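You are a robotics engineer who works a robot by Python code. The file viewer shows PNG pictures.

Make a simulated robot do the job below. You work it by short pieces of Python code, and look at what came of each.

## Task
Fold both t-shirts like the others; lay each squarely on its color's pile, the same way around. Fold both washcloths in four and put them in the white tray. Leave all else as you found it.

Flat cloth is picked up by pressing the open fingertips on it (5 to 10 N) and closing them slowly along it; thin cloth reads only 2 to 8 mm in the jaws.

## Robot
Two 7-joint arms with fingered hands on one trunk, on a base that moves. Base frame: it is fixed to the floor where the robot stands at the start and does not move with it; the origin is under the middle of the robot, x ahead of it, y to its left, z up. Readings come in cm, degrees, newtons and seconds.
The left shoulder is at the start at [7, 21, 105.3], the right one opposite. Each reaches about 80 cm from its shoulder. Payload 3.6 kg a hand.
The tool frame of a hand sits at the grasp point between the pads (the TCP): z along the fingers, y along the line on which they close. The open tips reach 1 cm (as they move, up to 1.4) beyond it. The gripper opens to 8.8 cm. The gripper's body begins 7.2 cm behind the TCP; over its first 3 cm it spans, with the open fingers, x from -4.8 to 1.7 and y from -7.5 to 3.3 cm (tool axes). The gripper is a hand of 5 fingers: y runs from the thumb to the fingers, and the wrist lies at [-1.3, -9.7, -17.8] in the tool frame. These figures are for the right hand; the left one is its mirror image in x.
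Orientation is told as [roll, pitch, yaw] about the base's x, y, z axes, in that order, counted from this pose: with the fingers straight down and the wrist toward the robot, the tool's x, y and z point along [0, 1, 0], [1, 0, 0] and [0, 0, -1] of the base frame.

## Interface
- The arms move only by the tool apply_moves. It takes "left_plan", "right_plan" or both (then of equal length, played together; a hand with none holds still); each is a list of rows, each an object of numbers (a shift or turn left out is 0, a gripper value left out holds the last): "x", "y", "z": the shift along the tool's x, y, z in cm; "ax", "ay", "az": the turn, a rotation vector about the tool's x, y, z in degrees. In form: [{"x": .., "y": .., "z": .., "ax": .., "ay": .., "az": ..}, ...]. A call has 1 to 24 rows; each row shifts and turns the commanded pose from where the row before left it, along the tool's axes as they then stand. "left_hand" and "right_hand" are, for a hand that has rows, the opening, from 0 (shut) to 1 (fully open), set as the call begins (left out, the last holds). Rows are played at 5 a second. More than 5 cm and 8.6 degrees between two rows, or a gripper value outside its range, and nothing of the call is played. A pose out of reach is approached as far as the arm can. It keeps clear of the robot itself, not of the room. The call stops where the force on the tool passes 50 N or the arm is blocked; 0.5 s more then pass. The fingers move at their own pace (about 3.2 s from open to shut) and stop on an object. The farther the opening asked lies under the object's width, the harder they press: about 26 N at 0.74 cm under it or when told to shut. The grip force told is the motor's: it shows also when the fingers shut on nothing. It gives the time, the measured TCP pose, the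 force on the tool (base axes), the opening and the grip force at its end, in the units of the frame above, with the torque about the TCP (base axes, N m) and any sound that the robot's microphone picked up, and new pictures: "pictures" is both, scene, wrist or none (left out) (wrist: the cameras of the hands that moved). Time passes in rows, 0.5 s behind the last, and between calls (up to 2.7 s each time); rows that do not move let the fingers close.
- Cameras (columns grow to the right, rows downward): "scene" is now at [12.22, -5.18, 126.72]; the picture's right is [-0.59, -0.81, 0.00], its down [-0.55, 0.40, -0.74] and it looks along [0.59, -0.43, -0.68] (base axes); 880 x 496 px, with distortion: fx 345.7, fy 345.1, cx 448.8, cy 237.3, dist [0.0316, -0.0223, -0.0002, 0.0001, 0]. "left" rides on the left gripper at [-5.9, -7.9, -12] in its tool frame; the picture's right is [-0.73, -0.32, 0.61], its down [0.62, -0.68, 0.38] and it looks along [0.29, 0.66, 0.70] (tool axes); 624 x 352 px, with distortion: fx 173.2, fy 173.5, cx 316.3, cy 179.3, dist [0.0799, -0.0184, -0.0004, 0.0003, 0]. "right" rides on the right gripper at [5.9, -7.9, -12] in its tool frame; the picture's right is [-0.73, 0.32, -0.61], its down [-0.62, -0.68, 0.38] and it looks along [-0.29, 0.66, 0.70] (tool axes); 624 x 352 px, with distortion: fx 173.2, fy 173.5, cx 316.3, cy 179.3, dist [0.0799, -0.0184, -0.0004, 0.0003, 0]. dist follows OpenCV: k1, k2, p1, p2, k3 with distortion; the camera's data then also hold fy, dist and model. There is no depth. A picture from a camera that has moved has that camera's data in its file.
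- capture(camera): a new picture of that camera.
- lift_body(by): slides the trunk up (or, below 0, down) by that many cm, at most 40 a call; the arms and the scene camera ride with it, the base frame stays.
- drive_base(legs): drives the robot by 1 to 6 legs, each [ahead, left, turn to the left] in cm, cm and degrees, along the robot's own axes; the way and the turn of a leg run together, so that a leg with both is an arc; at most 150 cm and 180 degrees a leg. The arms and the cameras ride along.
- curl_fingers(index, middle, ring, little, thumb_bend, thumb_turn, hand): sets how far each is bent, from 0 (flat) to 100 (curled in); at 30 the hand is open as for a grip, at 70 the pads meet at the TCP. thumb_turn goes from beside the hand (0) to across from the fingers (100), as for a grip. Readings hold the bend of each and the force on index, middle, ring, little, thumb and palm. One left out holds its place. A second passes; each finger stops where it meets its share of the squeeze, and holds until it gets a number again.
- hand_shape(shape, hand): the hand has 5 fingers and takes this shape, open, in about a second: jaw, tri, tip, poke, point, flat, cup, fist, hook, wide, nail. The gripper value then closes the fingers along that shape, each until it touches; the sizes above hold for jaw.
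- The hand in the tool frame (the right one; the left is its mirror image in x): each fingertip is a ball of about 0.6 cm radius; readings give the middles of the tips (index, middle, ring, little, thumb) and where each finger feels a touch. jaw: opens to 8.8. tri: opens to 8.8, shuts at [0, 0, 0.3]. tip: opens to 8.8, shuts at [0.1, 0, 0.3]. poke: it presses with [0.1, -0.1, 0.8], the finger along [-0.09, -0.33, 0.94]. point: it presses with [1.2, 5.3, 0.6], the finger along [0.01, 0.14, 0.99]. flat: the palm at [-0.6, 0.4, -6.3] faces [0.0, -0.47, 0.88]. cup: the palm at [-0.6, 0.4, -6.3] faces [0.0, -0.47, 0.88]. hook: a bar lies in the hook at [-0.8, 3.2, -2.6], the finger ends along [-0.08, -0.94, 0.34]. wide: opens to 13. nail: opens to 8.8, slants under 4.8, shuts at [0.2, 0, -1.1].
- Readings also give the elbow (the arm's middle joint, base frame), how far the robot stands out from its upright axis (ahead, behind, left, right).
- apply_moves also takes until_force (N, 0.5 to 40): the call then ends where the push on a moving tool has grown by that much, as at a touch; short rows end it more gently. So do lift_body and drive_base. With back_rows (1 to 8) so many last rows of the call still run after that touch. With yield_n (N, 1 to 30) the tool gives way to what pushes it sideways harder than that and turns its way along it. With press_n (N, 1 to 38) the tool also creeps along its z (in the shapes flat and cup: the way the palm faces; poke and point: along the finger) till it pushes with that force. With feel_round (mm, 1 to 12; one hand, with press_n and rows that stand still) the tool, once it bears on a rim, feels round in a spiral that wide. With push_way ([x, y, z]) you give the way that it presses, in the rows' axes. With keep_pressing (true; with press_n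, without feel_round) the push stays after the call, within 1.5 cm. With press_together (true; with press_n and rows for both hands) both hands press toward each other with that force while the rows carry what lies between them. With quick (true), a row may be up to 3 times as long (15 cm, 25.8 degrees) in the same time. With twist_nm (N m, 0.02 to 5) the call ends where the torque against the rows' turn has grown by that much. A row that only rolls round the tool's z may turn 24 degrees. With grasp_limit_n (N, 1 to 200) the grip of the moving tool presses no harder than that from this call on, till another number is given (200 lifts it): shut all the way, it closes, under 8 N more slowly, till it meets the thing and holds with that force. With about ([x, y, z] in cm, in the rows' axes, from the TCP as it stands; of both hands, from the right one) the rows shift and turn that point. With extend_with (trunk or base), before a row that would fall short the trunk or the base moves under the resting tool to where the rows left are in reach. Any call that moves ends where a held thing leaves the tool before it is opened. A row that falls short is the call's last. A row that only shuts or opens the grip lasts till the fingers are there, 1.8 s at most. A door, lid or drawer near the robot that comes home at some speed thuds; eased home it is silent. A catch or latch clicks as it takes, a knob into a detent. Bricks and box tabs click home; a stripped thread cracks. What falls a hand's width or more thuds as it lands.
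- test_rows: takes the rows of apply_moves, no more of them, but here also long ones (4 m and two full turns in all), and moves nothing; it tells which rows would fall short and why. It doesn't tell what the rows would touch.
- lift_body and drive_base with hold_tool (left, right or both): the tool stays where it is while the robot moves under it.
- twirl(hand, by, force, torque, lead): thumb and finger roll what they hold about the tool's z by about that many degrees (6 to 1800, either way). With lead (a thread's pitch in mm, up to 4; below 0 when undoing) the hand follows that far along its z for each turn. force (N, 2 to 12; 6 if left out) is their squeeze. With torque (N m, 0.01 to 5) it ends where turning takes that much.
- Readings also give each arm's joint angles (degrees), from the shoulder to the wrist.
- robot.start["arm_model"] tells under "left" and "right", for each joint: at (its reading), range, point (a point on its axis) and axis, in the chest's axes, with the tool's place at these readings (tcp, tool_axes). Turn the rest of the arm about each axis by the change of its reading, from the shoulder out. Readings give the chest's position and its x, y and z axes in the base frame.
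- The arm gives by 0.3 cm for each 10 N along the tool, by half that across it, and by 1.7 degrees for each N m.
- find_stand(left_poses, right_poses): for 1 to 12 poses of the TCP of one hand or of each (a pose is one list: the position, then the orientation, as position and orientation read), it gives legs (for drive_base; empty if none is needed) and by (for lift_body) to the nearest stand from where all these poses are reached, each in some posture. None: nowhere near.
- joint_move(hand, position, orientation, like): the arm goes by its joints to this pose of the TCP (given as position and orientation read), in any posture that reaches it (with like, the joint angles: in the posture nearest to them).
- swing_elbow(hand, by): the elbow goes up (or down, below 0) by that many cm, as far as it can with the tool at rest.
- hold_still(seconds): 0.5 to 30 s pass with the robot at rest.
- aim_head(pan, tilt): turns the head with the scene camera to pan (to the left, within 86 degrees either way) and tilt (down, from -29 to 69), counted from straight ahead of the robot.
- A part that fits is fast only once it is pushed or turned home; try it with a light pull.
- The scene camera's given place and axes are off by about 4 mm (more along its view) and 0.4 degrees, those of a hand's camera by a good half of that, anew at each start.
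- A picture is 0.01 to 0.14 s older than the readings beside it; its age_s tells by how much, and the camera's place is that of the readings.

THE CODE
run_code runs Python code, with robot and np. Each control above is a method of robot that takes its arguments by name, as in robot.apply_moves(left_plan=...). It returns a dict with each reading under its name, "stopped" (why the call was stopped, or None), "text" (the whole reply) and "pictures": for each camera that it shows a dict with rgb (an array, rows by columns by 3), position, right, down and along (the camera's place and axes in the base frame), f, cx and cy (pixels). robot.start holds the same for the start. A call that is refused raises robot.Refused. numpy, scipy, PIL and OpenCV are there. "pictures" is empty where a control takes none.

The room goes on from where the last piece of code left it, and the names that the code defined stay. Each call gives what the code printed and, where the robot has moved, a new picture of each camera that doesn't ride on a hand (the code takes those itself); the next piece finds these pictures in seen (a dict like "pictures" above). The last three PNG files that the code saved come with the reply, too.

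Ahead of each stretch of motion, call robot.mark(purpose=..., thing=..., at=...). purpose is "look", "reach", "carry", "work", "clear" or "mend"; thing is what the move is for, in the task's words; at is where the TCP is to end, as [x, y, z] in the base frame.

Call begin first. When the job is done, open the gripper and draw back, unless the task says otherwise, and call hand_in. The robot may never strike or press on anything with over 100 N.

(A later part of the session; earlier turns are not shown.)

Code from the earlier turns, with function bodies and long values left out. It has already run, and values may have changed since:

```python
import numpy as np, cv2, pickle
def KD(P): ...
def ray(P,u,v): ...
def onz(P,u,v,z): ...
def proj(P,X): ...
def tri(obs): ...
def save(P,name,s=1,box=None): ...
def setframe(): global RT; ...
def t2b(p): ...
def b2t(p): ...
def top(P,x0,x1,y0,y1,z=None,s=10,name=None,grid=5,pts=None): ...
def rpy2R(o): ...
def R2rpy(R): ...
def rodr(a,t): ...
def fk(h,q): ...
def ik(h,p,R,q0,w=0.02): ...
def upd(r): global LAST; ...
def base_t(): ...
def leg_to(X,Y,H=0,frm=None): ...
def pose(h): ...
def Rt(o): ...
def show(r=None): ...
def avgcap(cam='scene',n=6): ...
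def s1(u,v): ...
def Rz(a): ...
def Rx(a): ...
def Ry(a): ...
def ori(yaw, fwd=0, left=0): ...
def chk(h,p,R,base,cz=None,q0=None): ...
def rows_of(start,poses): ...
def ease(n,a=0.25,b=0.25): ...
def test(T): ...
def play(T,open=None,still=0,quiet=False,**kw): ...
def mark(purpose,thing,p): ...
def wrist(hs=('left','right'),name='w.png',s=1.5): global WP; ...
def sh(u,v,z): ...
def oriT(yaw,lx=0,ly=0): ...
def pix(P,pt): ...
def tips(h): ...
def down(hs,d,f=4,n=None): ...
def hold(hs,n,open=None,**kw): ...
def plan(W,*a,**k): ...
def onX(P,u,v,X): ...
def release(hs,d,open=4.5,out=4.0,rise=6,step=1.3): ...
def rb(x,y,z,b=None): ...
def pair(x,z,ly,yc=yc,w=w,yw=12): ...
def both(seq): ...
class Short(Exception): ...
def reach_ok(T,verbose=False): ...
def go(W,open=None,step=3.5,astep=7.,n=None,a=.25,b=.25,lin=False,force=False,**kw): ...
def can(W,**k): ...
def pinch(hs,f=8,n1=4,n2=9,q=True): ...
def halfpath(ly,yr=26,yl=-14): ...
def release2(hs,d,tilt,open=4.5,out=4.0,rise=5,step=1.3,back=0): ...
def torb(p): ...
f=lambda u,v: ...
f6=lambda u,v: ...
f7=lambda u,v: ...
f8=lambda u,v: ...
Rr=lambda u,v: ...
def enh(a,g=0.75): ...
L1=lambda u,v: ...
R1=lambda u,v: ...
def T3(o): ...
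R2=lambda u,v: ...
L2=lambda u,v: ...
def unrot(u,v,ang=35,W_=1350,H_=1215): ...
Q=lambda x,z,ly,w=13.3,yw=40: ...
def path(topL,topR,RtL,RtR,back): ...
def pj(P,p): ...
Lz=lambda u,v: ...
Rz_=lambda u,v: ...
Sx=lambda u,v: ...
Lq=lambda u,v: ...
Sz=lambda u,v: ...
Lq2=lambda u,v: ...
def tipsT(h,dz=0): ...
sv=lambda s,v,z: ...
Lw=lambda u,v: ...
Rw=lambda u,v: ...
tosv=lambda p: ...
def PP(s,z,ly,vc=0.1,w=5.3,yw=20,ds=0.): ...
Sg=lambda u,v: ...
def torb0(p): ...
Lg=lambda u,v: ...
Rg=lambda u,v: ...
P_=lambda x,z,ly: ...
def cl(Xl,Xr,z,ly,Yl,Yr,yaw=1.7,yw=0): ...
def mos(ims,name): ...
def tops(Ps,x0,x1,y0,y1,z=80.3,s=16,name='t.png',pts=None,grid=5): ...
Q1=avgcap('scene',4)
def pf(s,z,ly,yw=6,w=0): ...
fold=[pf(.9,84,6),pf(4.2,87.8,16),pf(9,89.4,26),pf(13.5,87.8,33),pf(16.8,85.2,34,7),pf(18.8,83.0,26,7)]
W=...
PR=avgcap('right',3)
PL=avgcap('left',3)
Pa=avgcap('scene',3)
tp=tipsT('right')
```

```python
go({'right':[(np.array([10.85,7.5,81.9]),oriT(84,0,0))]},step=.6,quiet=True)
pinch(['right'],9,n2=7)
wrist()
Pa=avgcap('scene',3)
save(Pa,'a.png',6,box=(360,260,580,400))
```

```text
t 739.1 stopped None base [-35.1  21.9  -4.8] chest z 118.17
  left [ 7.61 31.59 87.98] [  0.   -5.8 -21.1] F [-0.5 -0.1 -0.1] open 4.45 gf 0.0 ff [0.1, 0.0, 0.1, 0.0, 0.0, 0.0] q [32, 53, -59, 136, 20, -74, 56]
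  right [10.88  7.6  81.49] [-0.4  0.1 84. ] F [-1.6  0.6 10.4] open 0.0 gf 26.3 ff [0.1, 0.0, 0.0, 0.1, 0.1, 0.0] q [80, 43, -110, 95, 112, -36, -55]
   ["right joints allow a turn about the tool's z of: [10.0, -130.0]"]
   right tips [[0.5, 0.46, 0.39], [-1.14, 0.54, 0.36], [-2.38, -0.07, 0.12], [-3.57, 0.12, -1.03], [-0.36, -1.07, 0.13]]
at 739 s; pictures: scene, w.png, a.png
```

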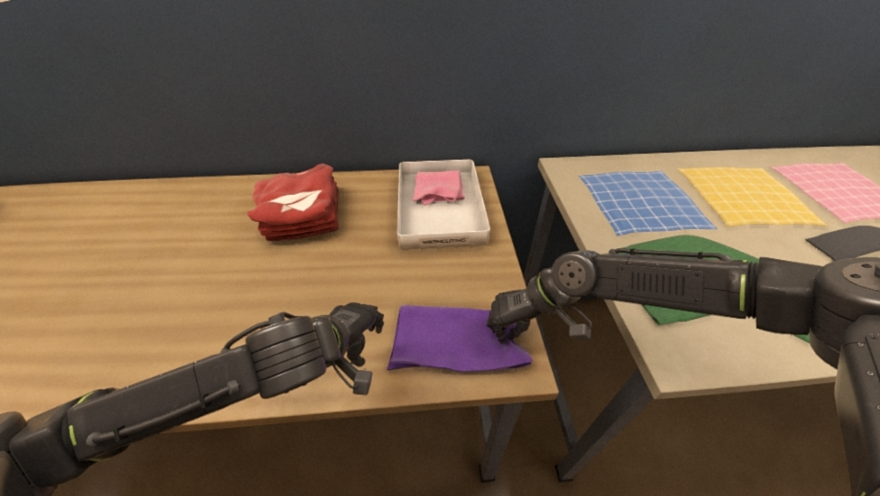

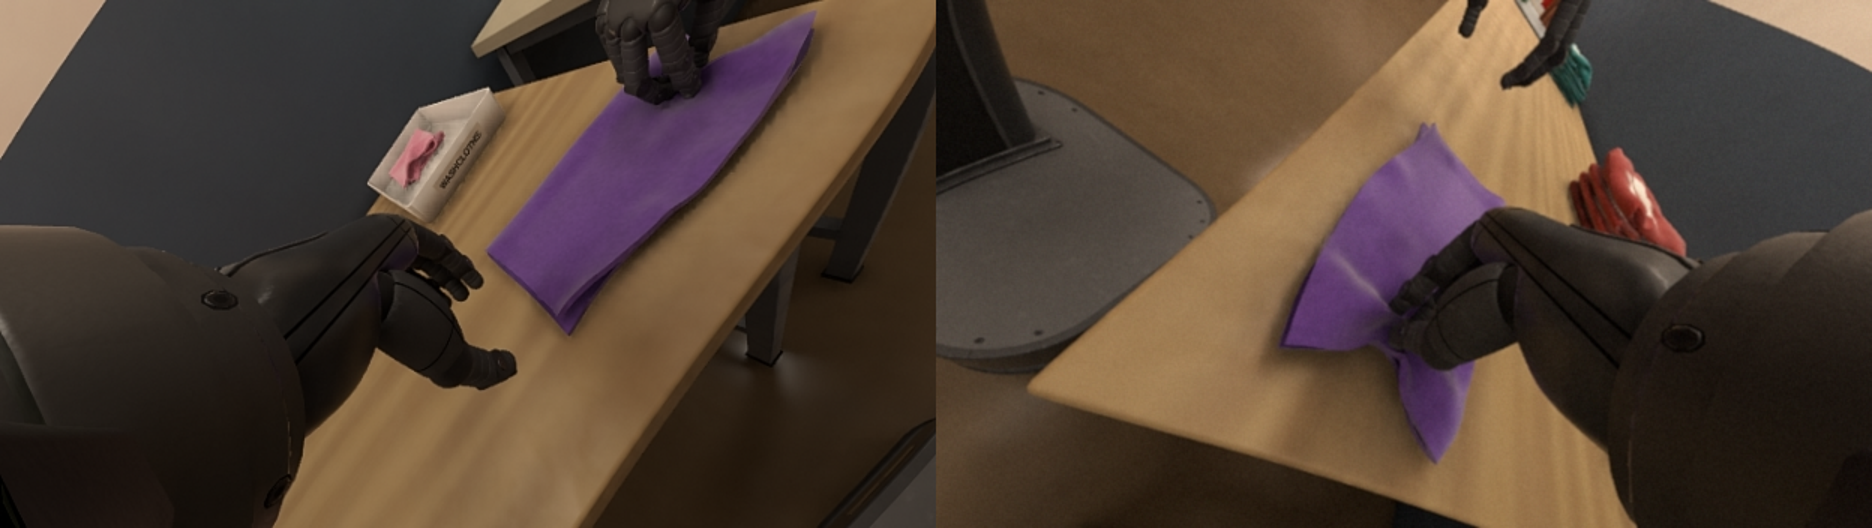

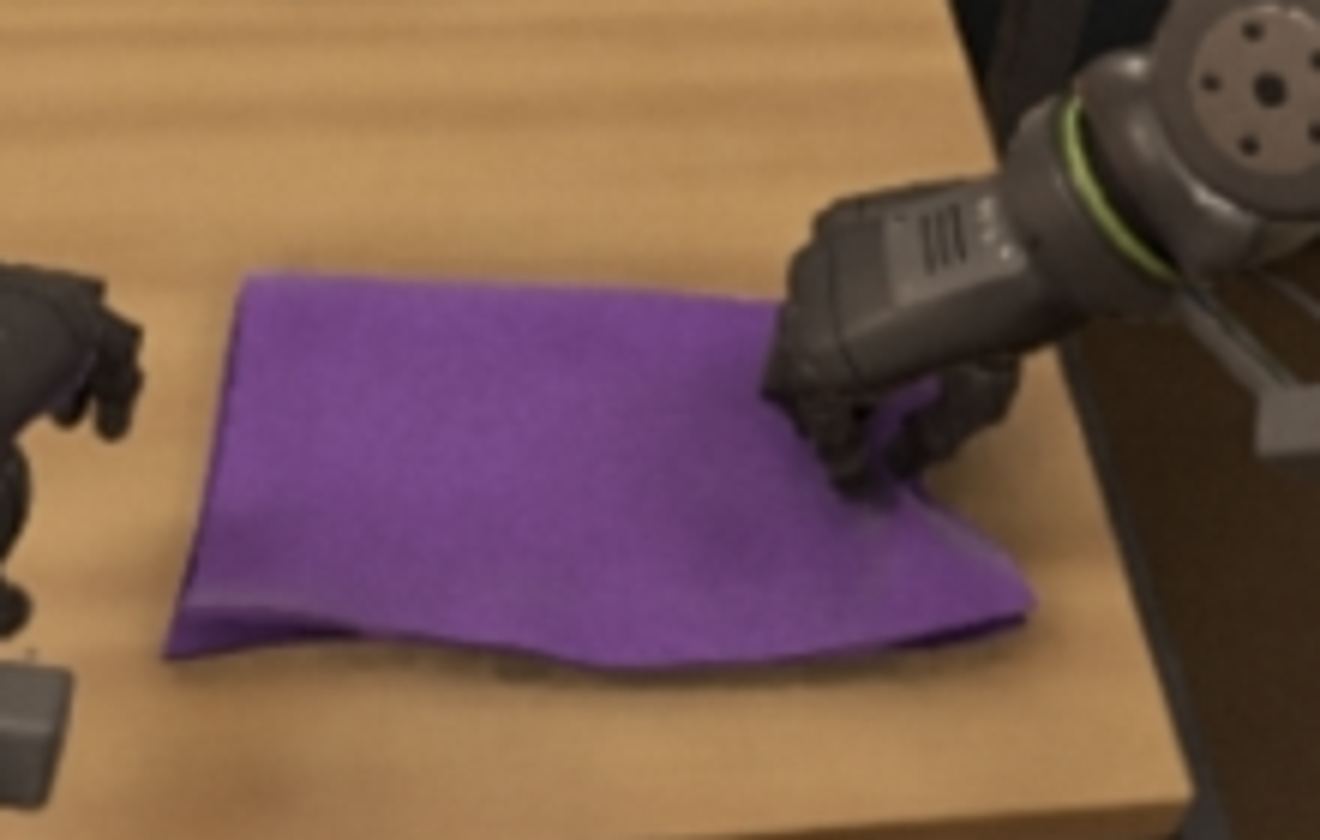

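```python
mark('carry','purple washcloth',(43,17.8,84))
go({'right':[(np.array([11.0,8.6,85]),oriT(84,0,0)),(np.array([11.4,12,91]),oriT(84,0,0))]},step=1.2,b=.1)
wrist()
Pa=avgcap('scene',3)
save(Pa,'a.png',6,box=(360,240,580,400))
```

```text
t 741.8 stopped None base [-35.1  21.9  -4.8] chest z 118.12
  left [ 7.67 31.58 87.96] [  0.   -5.8 -21.1] F [-0.5 -0.3  0.2] open 4.45 gf 0.0 ff [0.1, 0.0, 0.0, 0.0, 0.1, 0.1] q [33, 53, -59, 136, 20, -74, 56]
  right [11.41 11.91 90.57] [ 0.2  0.3 83.9] F [ 0.5 -0.1 -0.5] open 0.0 gf 25.5 ff [0.0, 0.0, 0.0, 0.0, 0.0, 0.0] q [91, 41, -109, 102, 111, -41, -41]
   ["right joints allow a turn about the tool's z of: [10.0, -80.0]"]
at 742 s; pictures: scene, w.png, a.png
```

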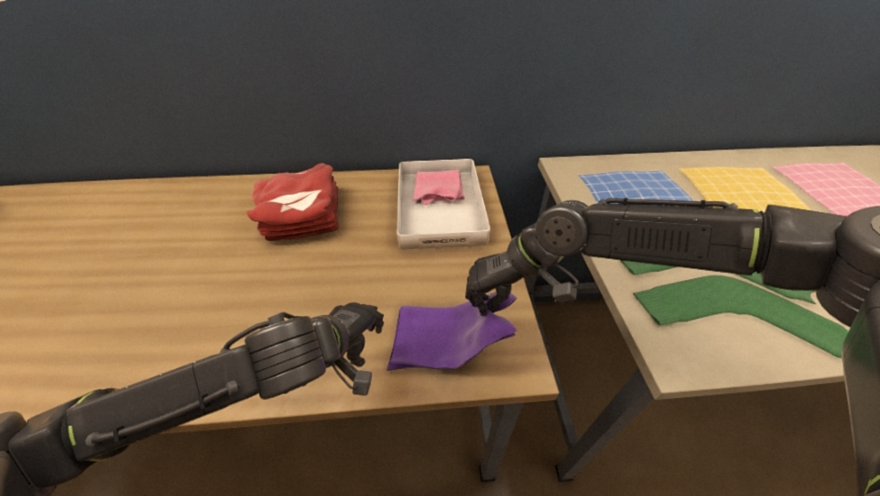

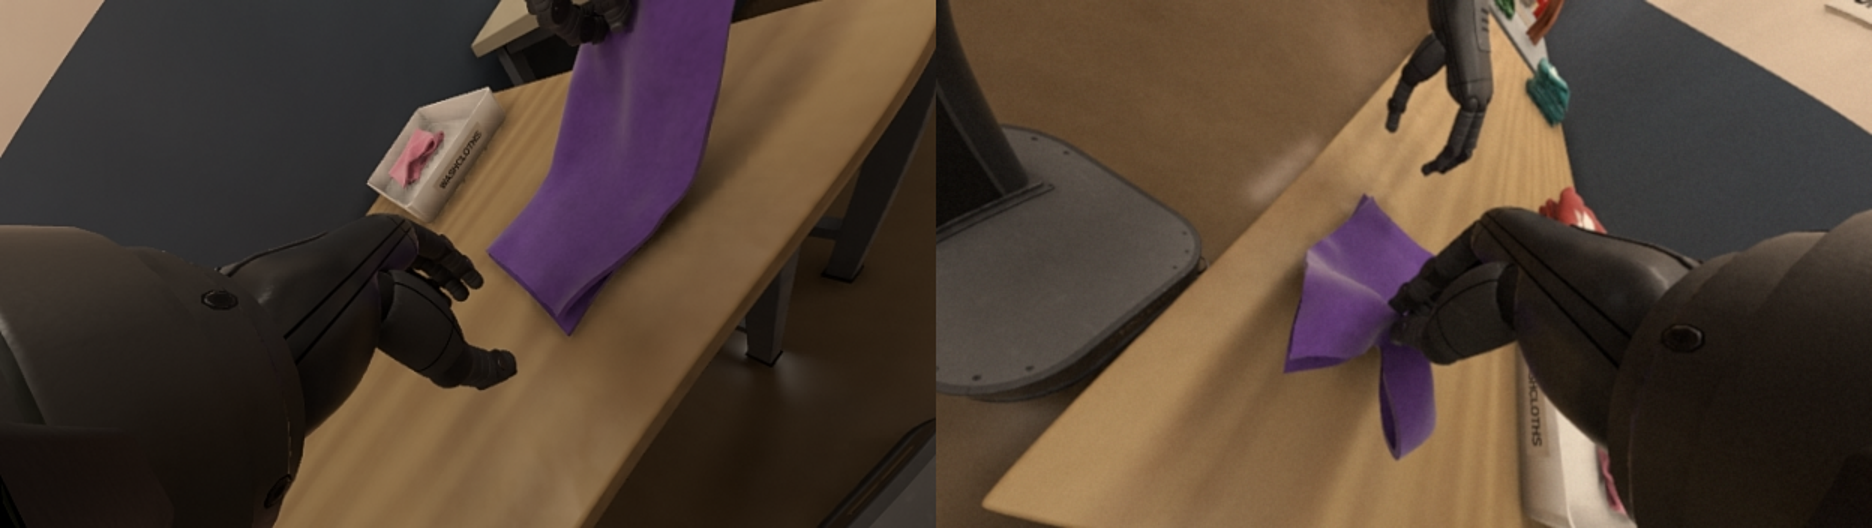

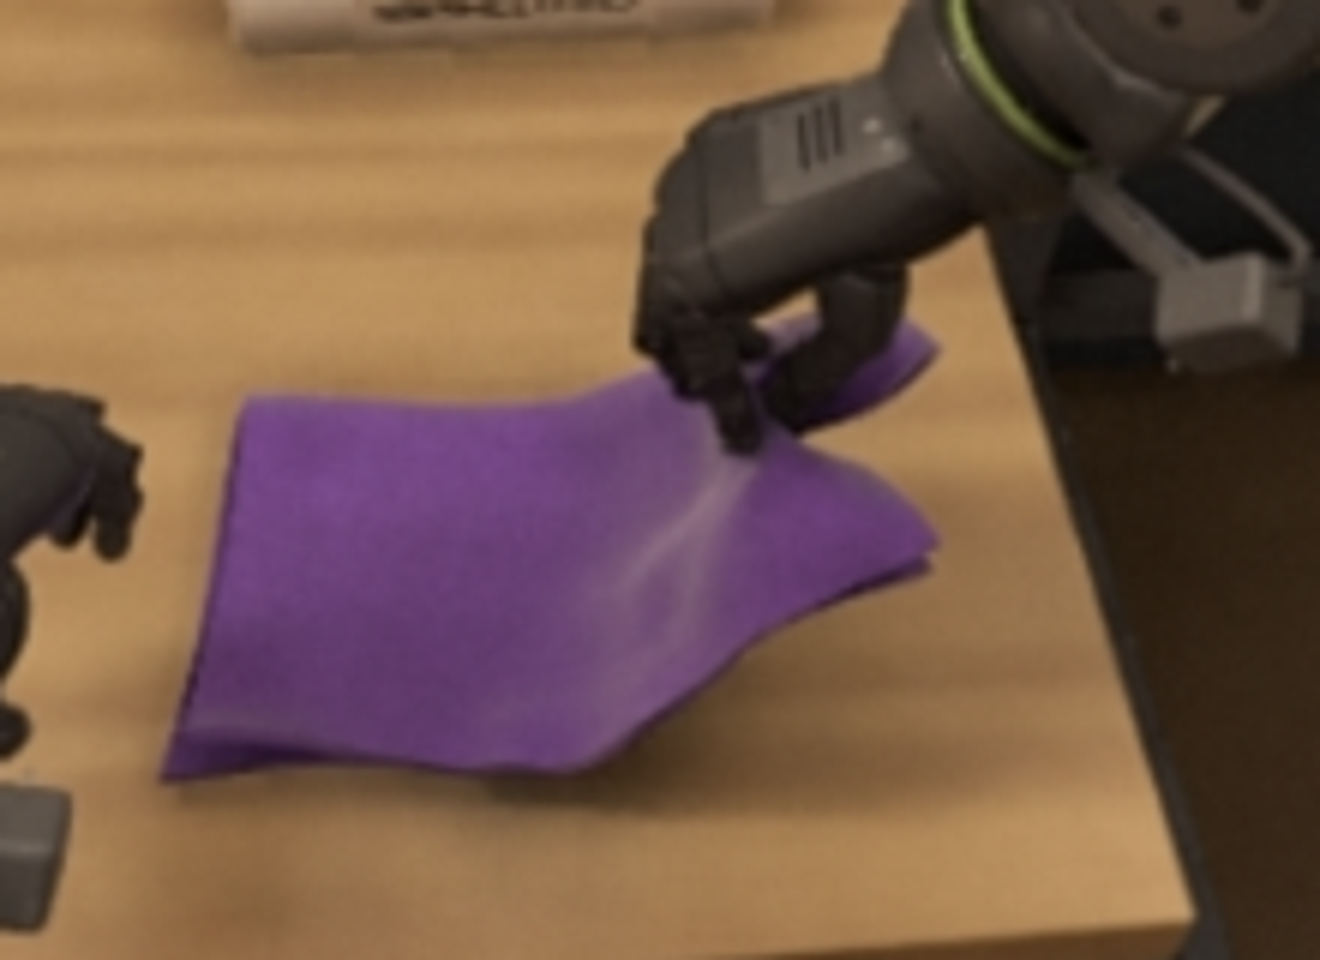

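```python
W={'right':[(np.array([12.0,16,99]),oriT(84,0,0)),(np.array([14,18.5,106.5]),oriT(78,0,2)),(np.array([18,16,107]),oriT(40,0,6)),(np.array([21,13,107]),oriT(-10,0,8))]}
print(can(W,step=2,astep=6))
go(W,step=2,astep=6,a=.1)
print('leg foot',b2t(onz(Q1,489,479,0)).round(1), b2t(onz(Q1,481,479,0)).round(1), b2t(onz(Q1,496,479,0)).round(1))
for b in ((-27,27,8),(-26,30,10)):
  print(b,[ (chk('right',np.array(p,float),R,b)[0]) for p,R in (((56,17.8,97),oriT(0,0,18)),((53,17.8,92),oriT(0,0,18)),((47,17.8,88),oriT(0,0,8)),((43,17.8,84),oriT(0,0,0)),((55,18,84),oriT(0,0,25)))])
wrist(('right',),s=2)
```

```text
29 rows: every row is in reach
True
t 748.3 stopped None base [-35.1  21.9  -4.8] chest z 118.24
  left [ 7.67 31.61 87.95] [  0.   -5.8 -21.1] F [-0.5 -0.   0.1] open 4.45 gf 0.0 ff [0.0, 0.0, 0.0, 0.0, 0.0, 0.0] q [32, 53, -59, 136, 20, -74, 56]
  right [ 20.96  13.03 107.06] [ 0.2 -8.5 -9.9] F [ 0.7  0.7 -0.6] open 0.0 gf 26.2 ff [0.0, 0.0, 0.1, 0.0, 0.0, 0.1] q [126, 20, -123, 106, 68, -62, 99]
   ["right joints allow a turn about the tool's z of: [70.0, -130.0]"]
leg foot [5.2 5.3 0. ] [5.4 7.9 0. ] [5.  2.9 0. ]
(-27, 27, 8) [0.0, 0.0, 0.0, 0.0, 1.0]
(-26, 30, 10) [0.0, 0.0, 0.0, 0.0, 0.0]
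at 749 s; pictures: scene, w.png
```

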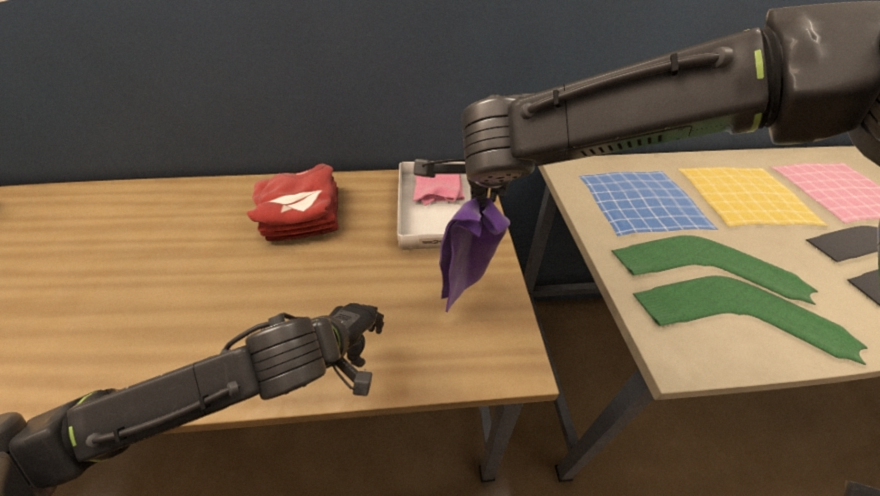

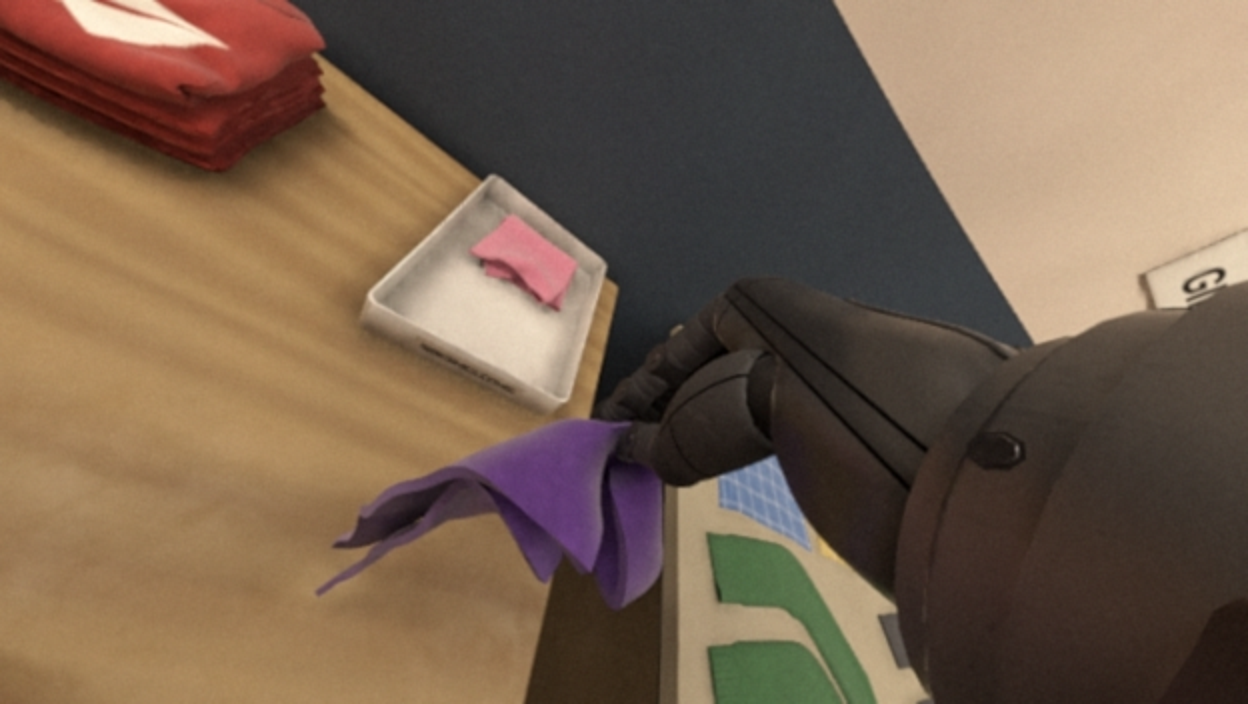

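```python
Pa=avgcap('scene',6);PL=avgcap('left',4);PR=avgcap('right',4)
save(Pa,'a.png',8,box=(410,170,540,330))
save(PL,'l.png',2.5)
save(PR,'r.png',6,box=(140,180,360,320))
```

```text
at 749 s; pictures: a.png, l.png, r.png
```

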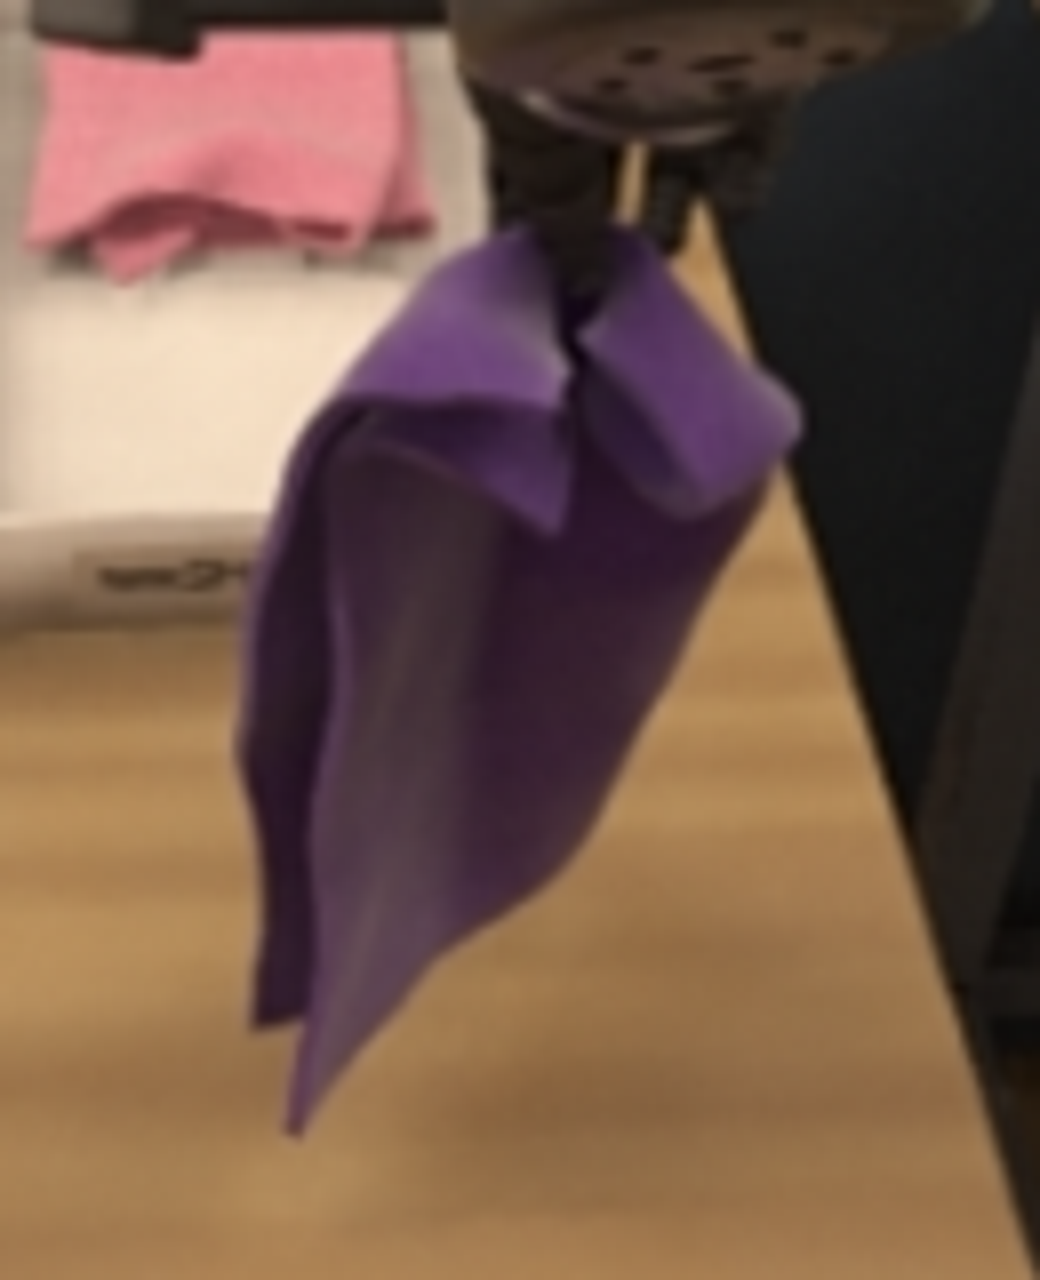

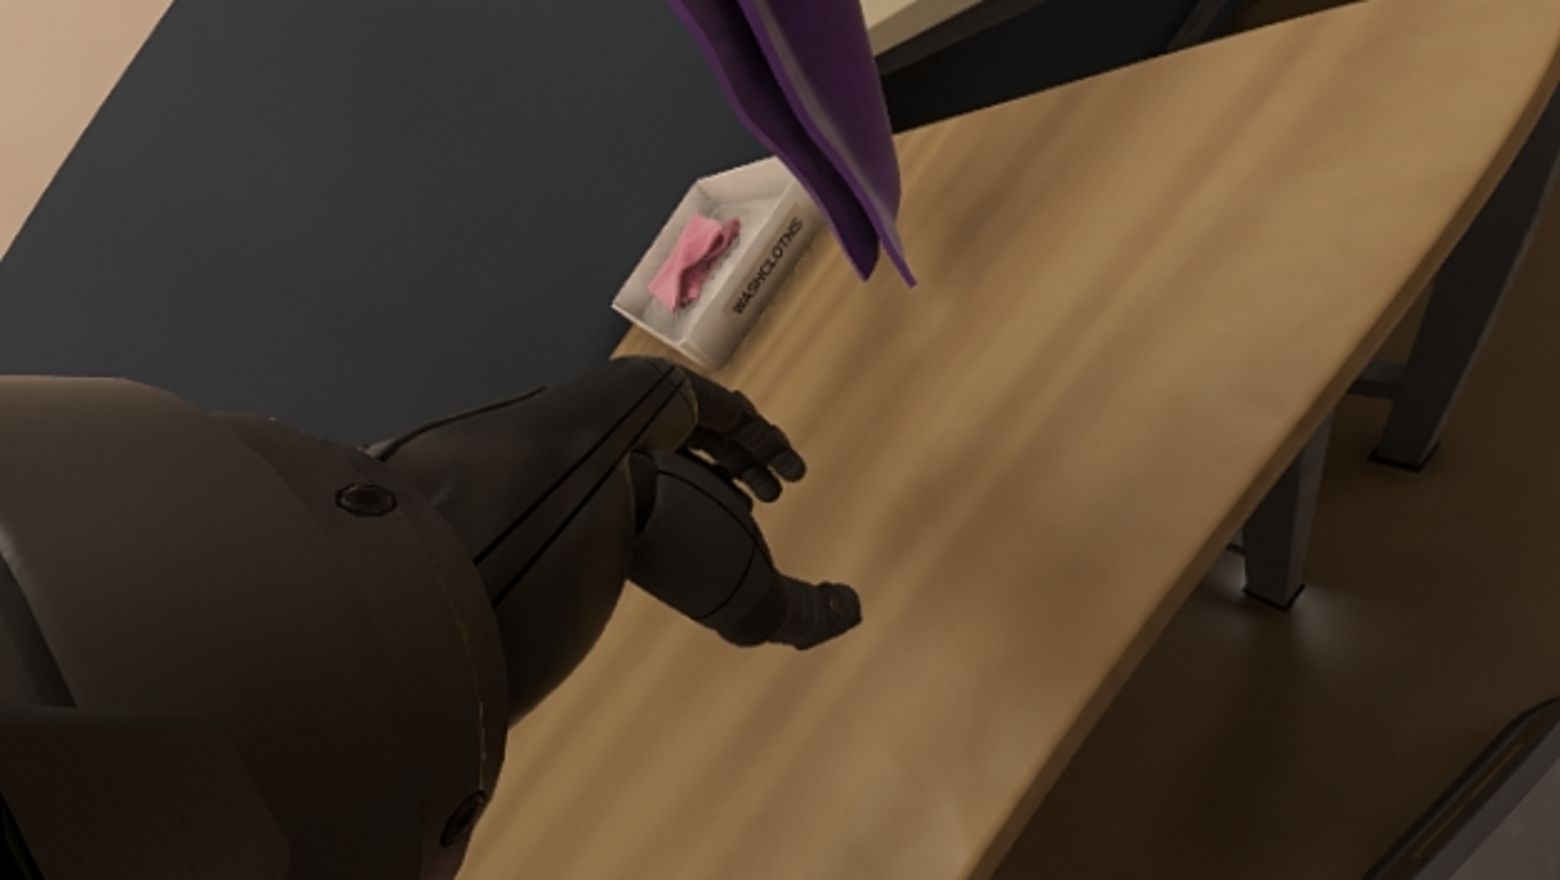

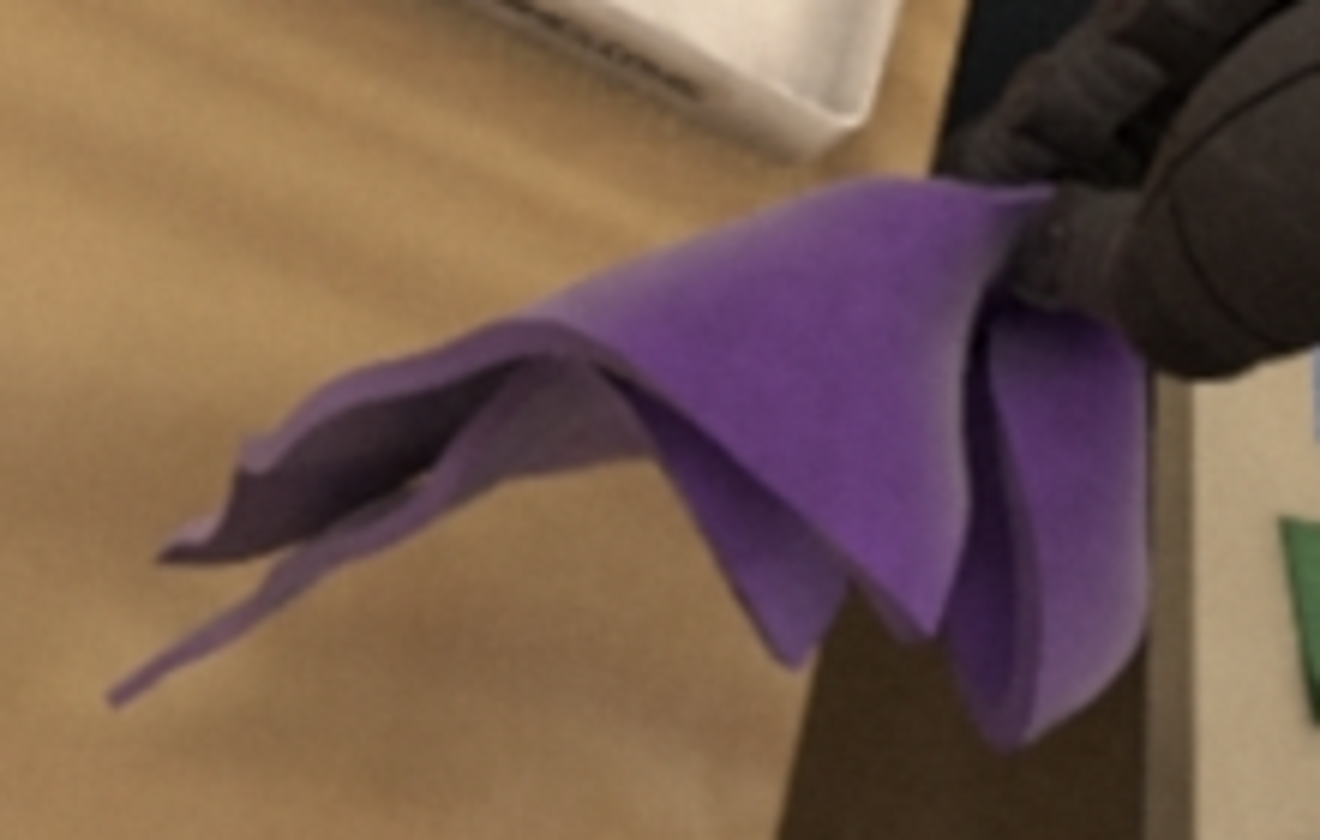

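```python
upd(robot.drive_base(legs=[leg_to(-26,30,10)]))
H=base_t()[2]
show()
W={'right':[(np.array([31,24,106.5]),oriT(0,0,5)),(np.array([35,18,105.3]),oriT(0,0,4)),(np.array([42,17.8,102.5]),oriT(0,0,5)),(np.array([47,17.8,99.5]),oriT(0,0,8))]}
go(W,step=1.8,b=.15)
wrist(('right',),s=2.5)
Pa=avgcap('scene',4)
c=pj(Pa,(45,18,88)).astype(int);bx=(c[0]-110,c[1]-100,c[0]+110,c[1]+90)
save(Pa,'a.png',6,box=bx)
```

```text
t 750.8 stopped None base [-25.9  30.2  10.5] chest z 118.24
  left [12.67 50.62 87.93] [-0.1 -5.8 -6.2] F [-0.5 -0.   0.7] open 4.45 gf 0.1 ff [0.0, 0.0, 0.1, 0.0, 0.0, 0.1] q [32, 53, -59, 136, 20, -74, 56]
  right [ 30.31  36.08 107.  ] [ 0.2 -8.3  5.1] F [0.3 0.5 0.1] open 0.0 gf 26.2 ff [0.1, 0.0, 0.0, 0.0, 0.0, 0.0] q [126, 20, -123, 106, 69, -62, 99]
t 755.8 stopped None base [-25.9  30.2  10.5] chest z 118.29
  left [12.67 50.54 87.95] [ 0.  -5.8 -6.2] F [-0.3 -0.4  0.5] open 4.45 gf 0.2 ff [0.0, 0.0, 0.0, 0.0, 0.0, 0.0] q [32, 53, -59, 136, 20, -74, 56]
  right [46.99 17.72 99.48] [-0.1 -8.  -0. ] F [ 0.5  0.1 -0.4] open 0.0 gf 26.5 ff [0.0, 0.0, 0.1, 0.0, 0.0, 0.1] q [106, 38, -122, 78, 64, -46, 68]
   ["right joints allow a turn about the tool's z of: [70.0, -80.0]"]
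at 756 s; pictures: scene, w.png, a.png
```

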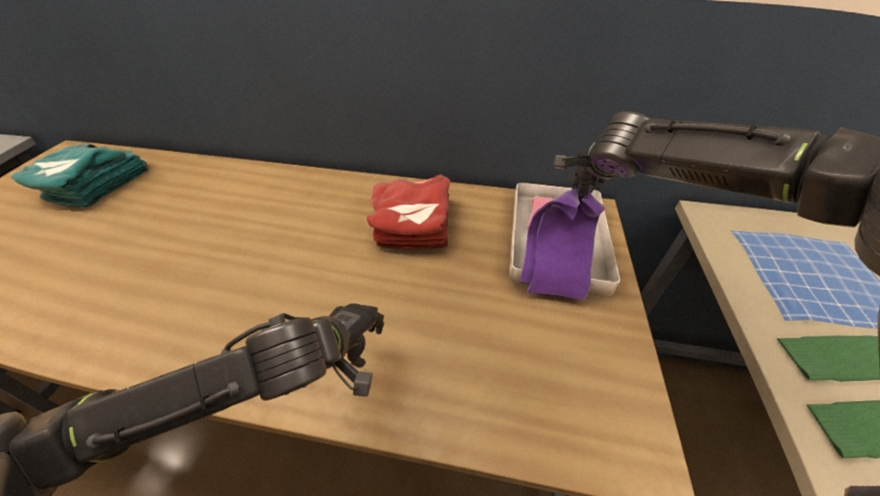

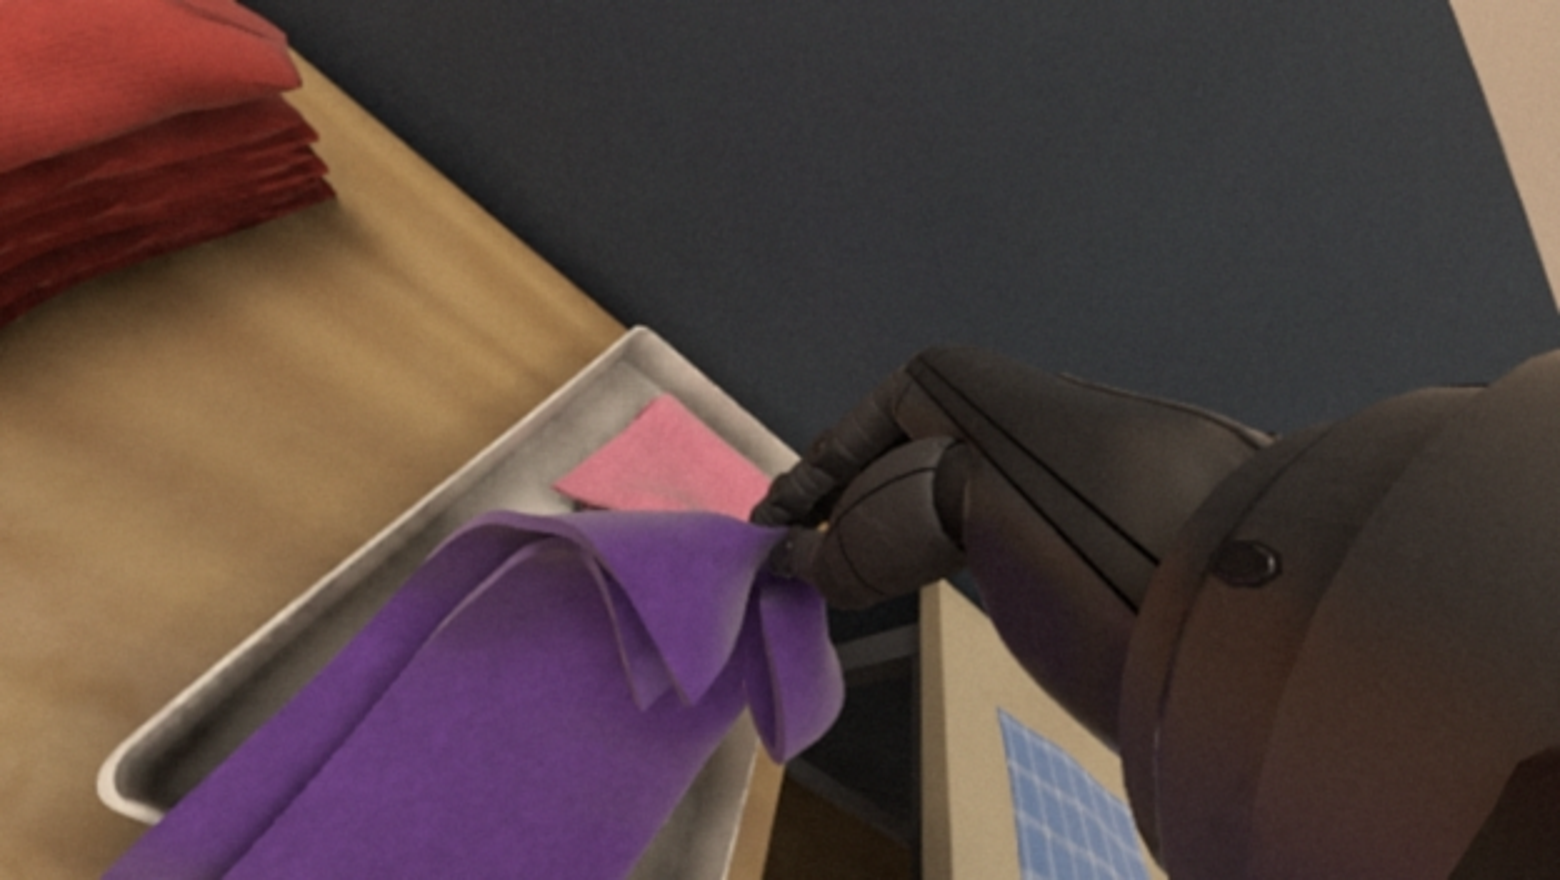

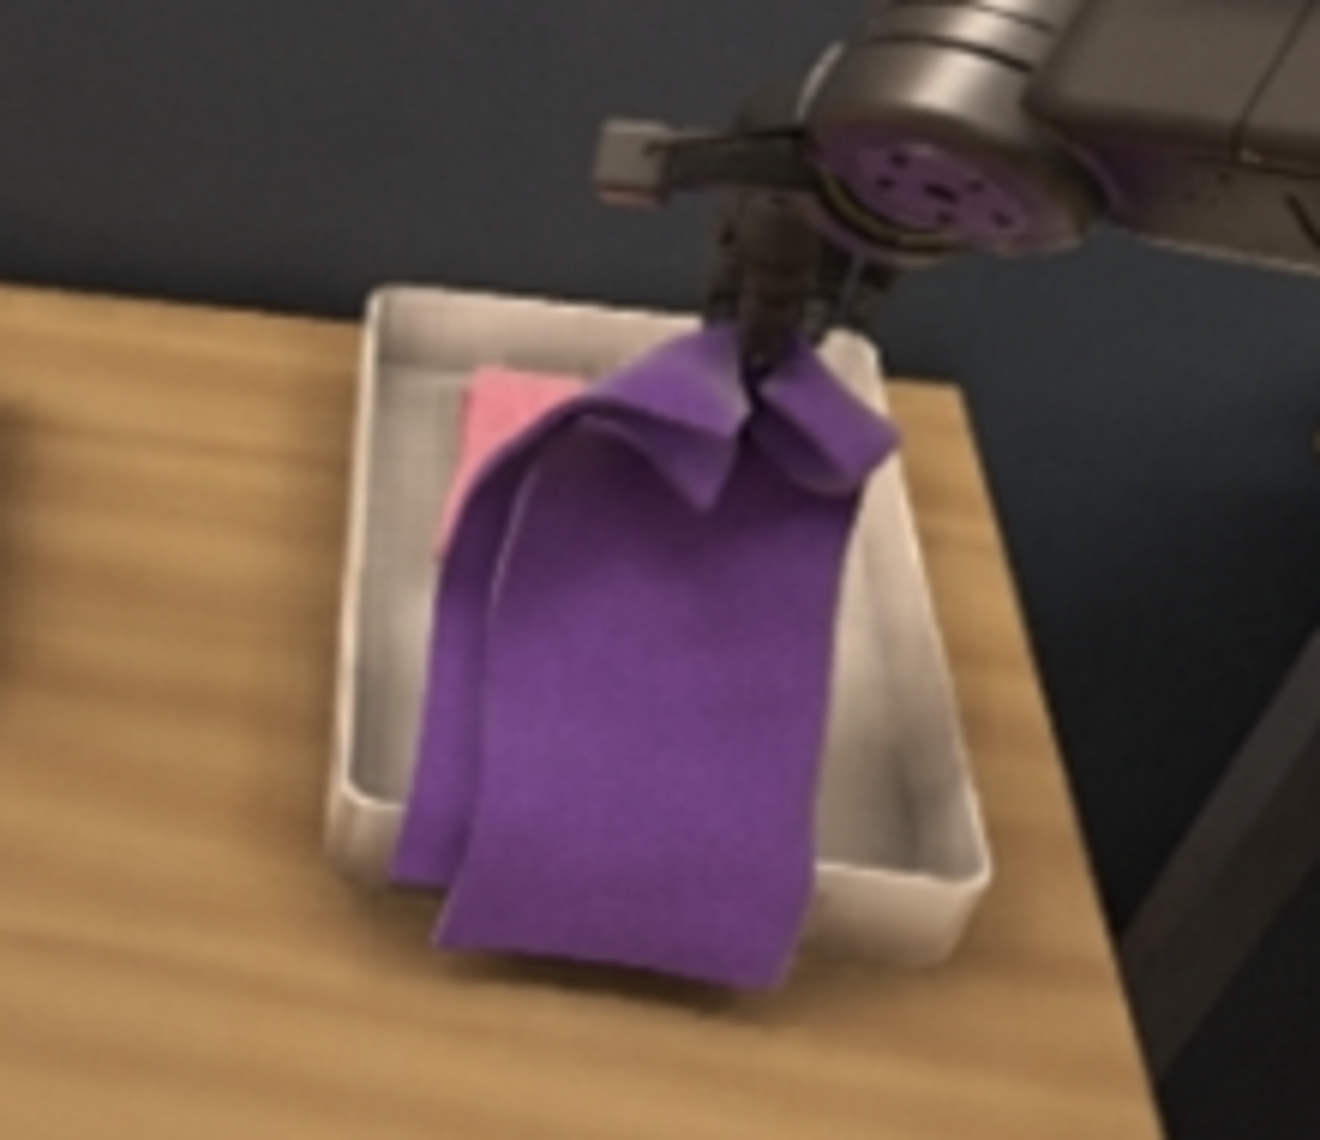

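```python
W={'right':[(np.array([51,18.3,97.6]),oriT(0,0,12)),(np.array([54.5,18.6,96.3]),oriT(0,0,15))]}
go(W,step=.9,a=.12,b=.15)
wrist(('right',),s=2.5)
Pa=avgcap('scene',4)
save(Pa,'a.png',6,box=bx)
```

```text
t 758.4 stopped None base [-25.9  30.2  10.5] chest z 118.29
  left [12.68 50.55 87.95] [ 0.  -5.8 -6.2] F [-0.1 -0.3  0.2] open 4.45 gf 0.2 ff [0.0, 0.0, 0.1, 0.0, 0.1, 0.0] q [32, 53, -59, 136, 20, -74, 57]
  right [54.5  18.66 96.31] [  0.2 -14.8   0.1] F [ 0.5  0.6 -0.4] open 0.0 gf 26.3 ff [0.1, 0.0, 0.0, 0.0, 0.1, 0.0] q [94, 27, -118, 52, 63, -34, 63]
   ["right joints allow a turn about the tool's z of: [50.0, -10.0]"]
at 758 s; pictures: scene, w.png, a.png
```

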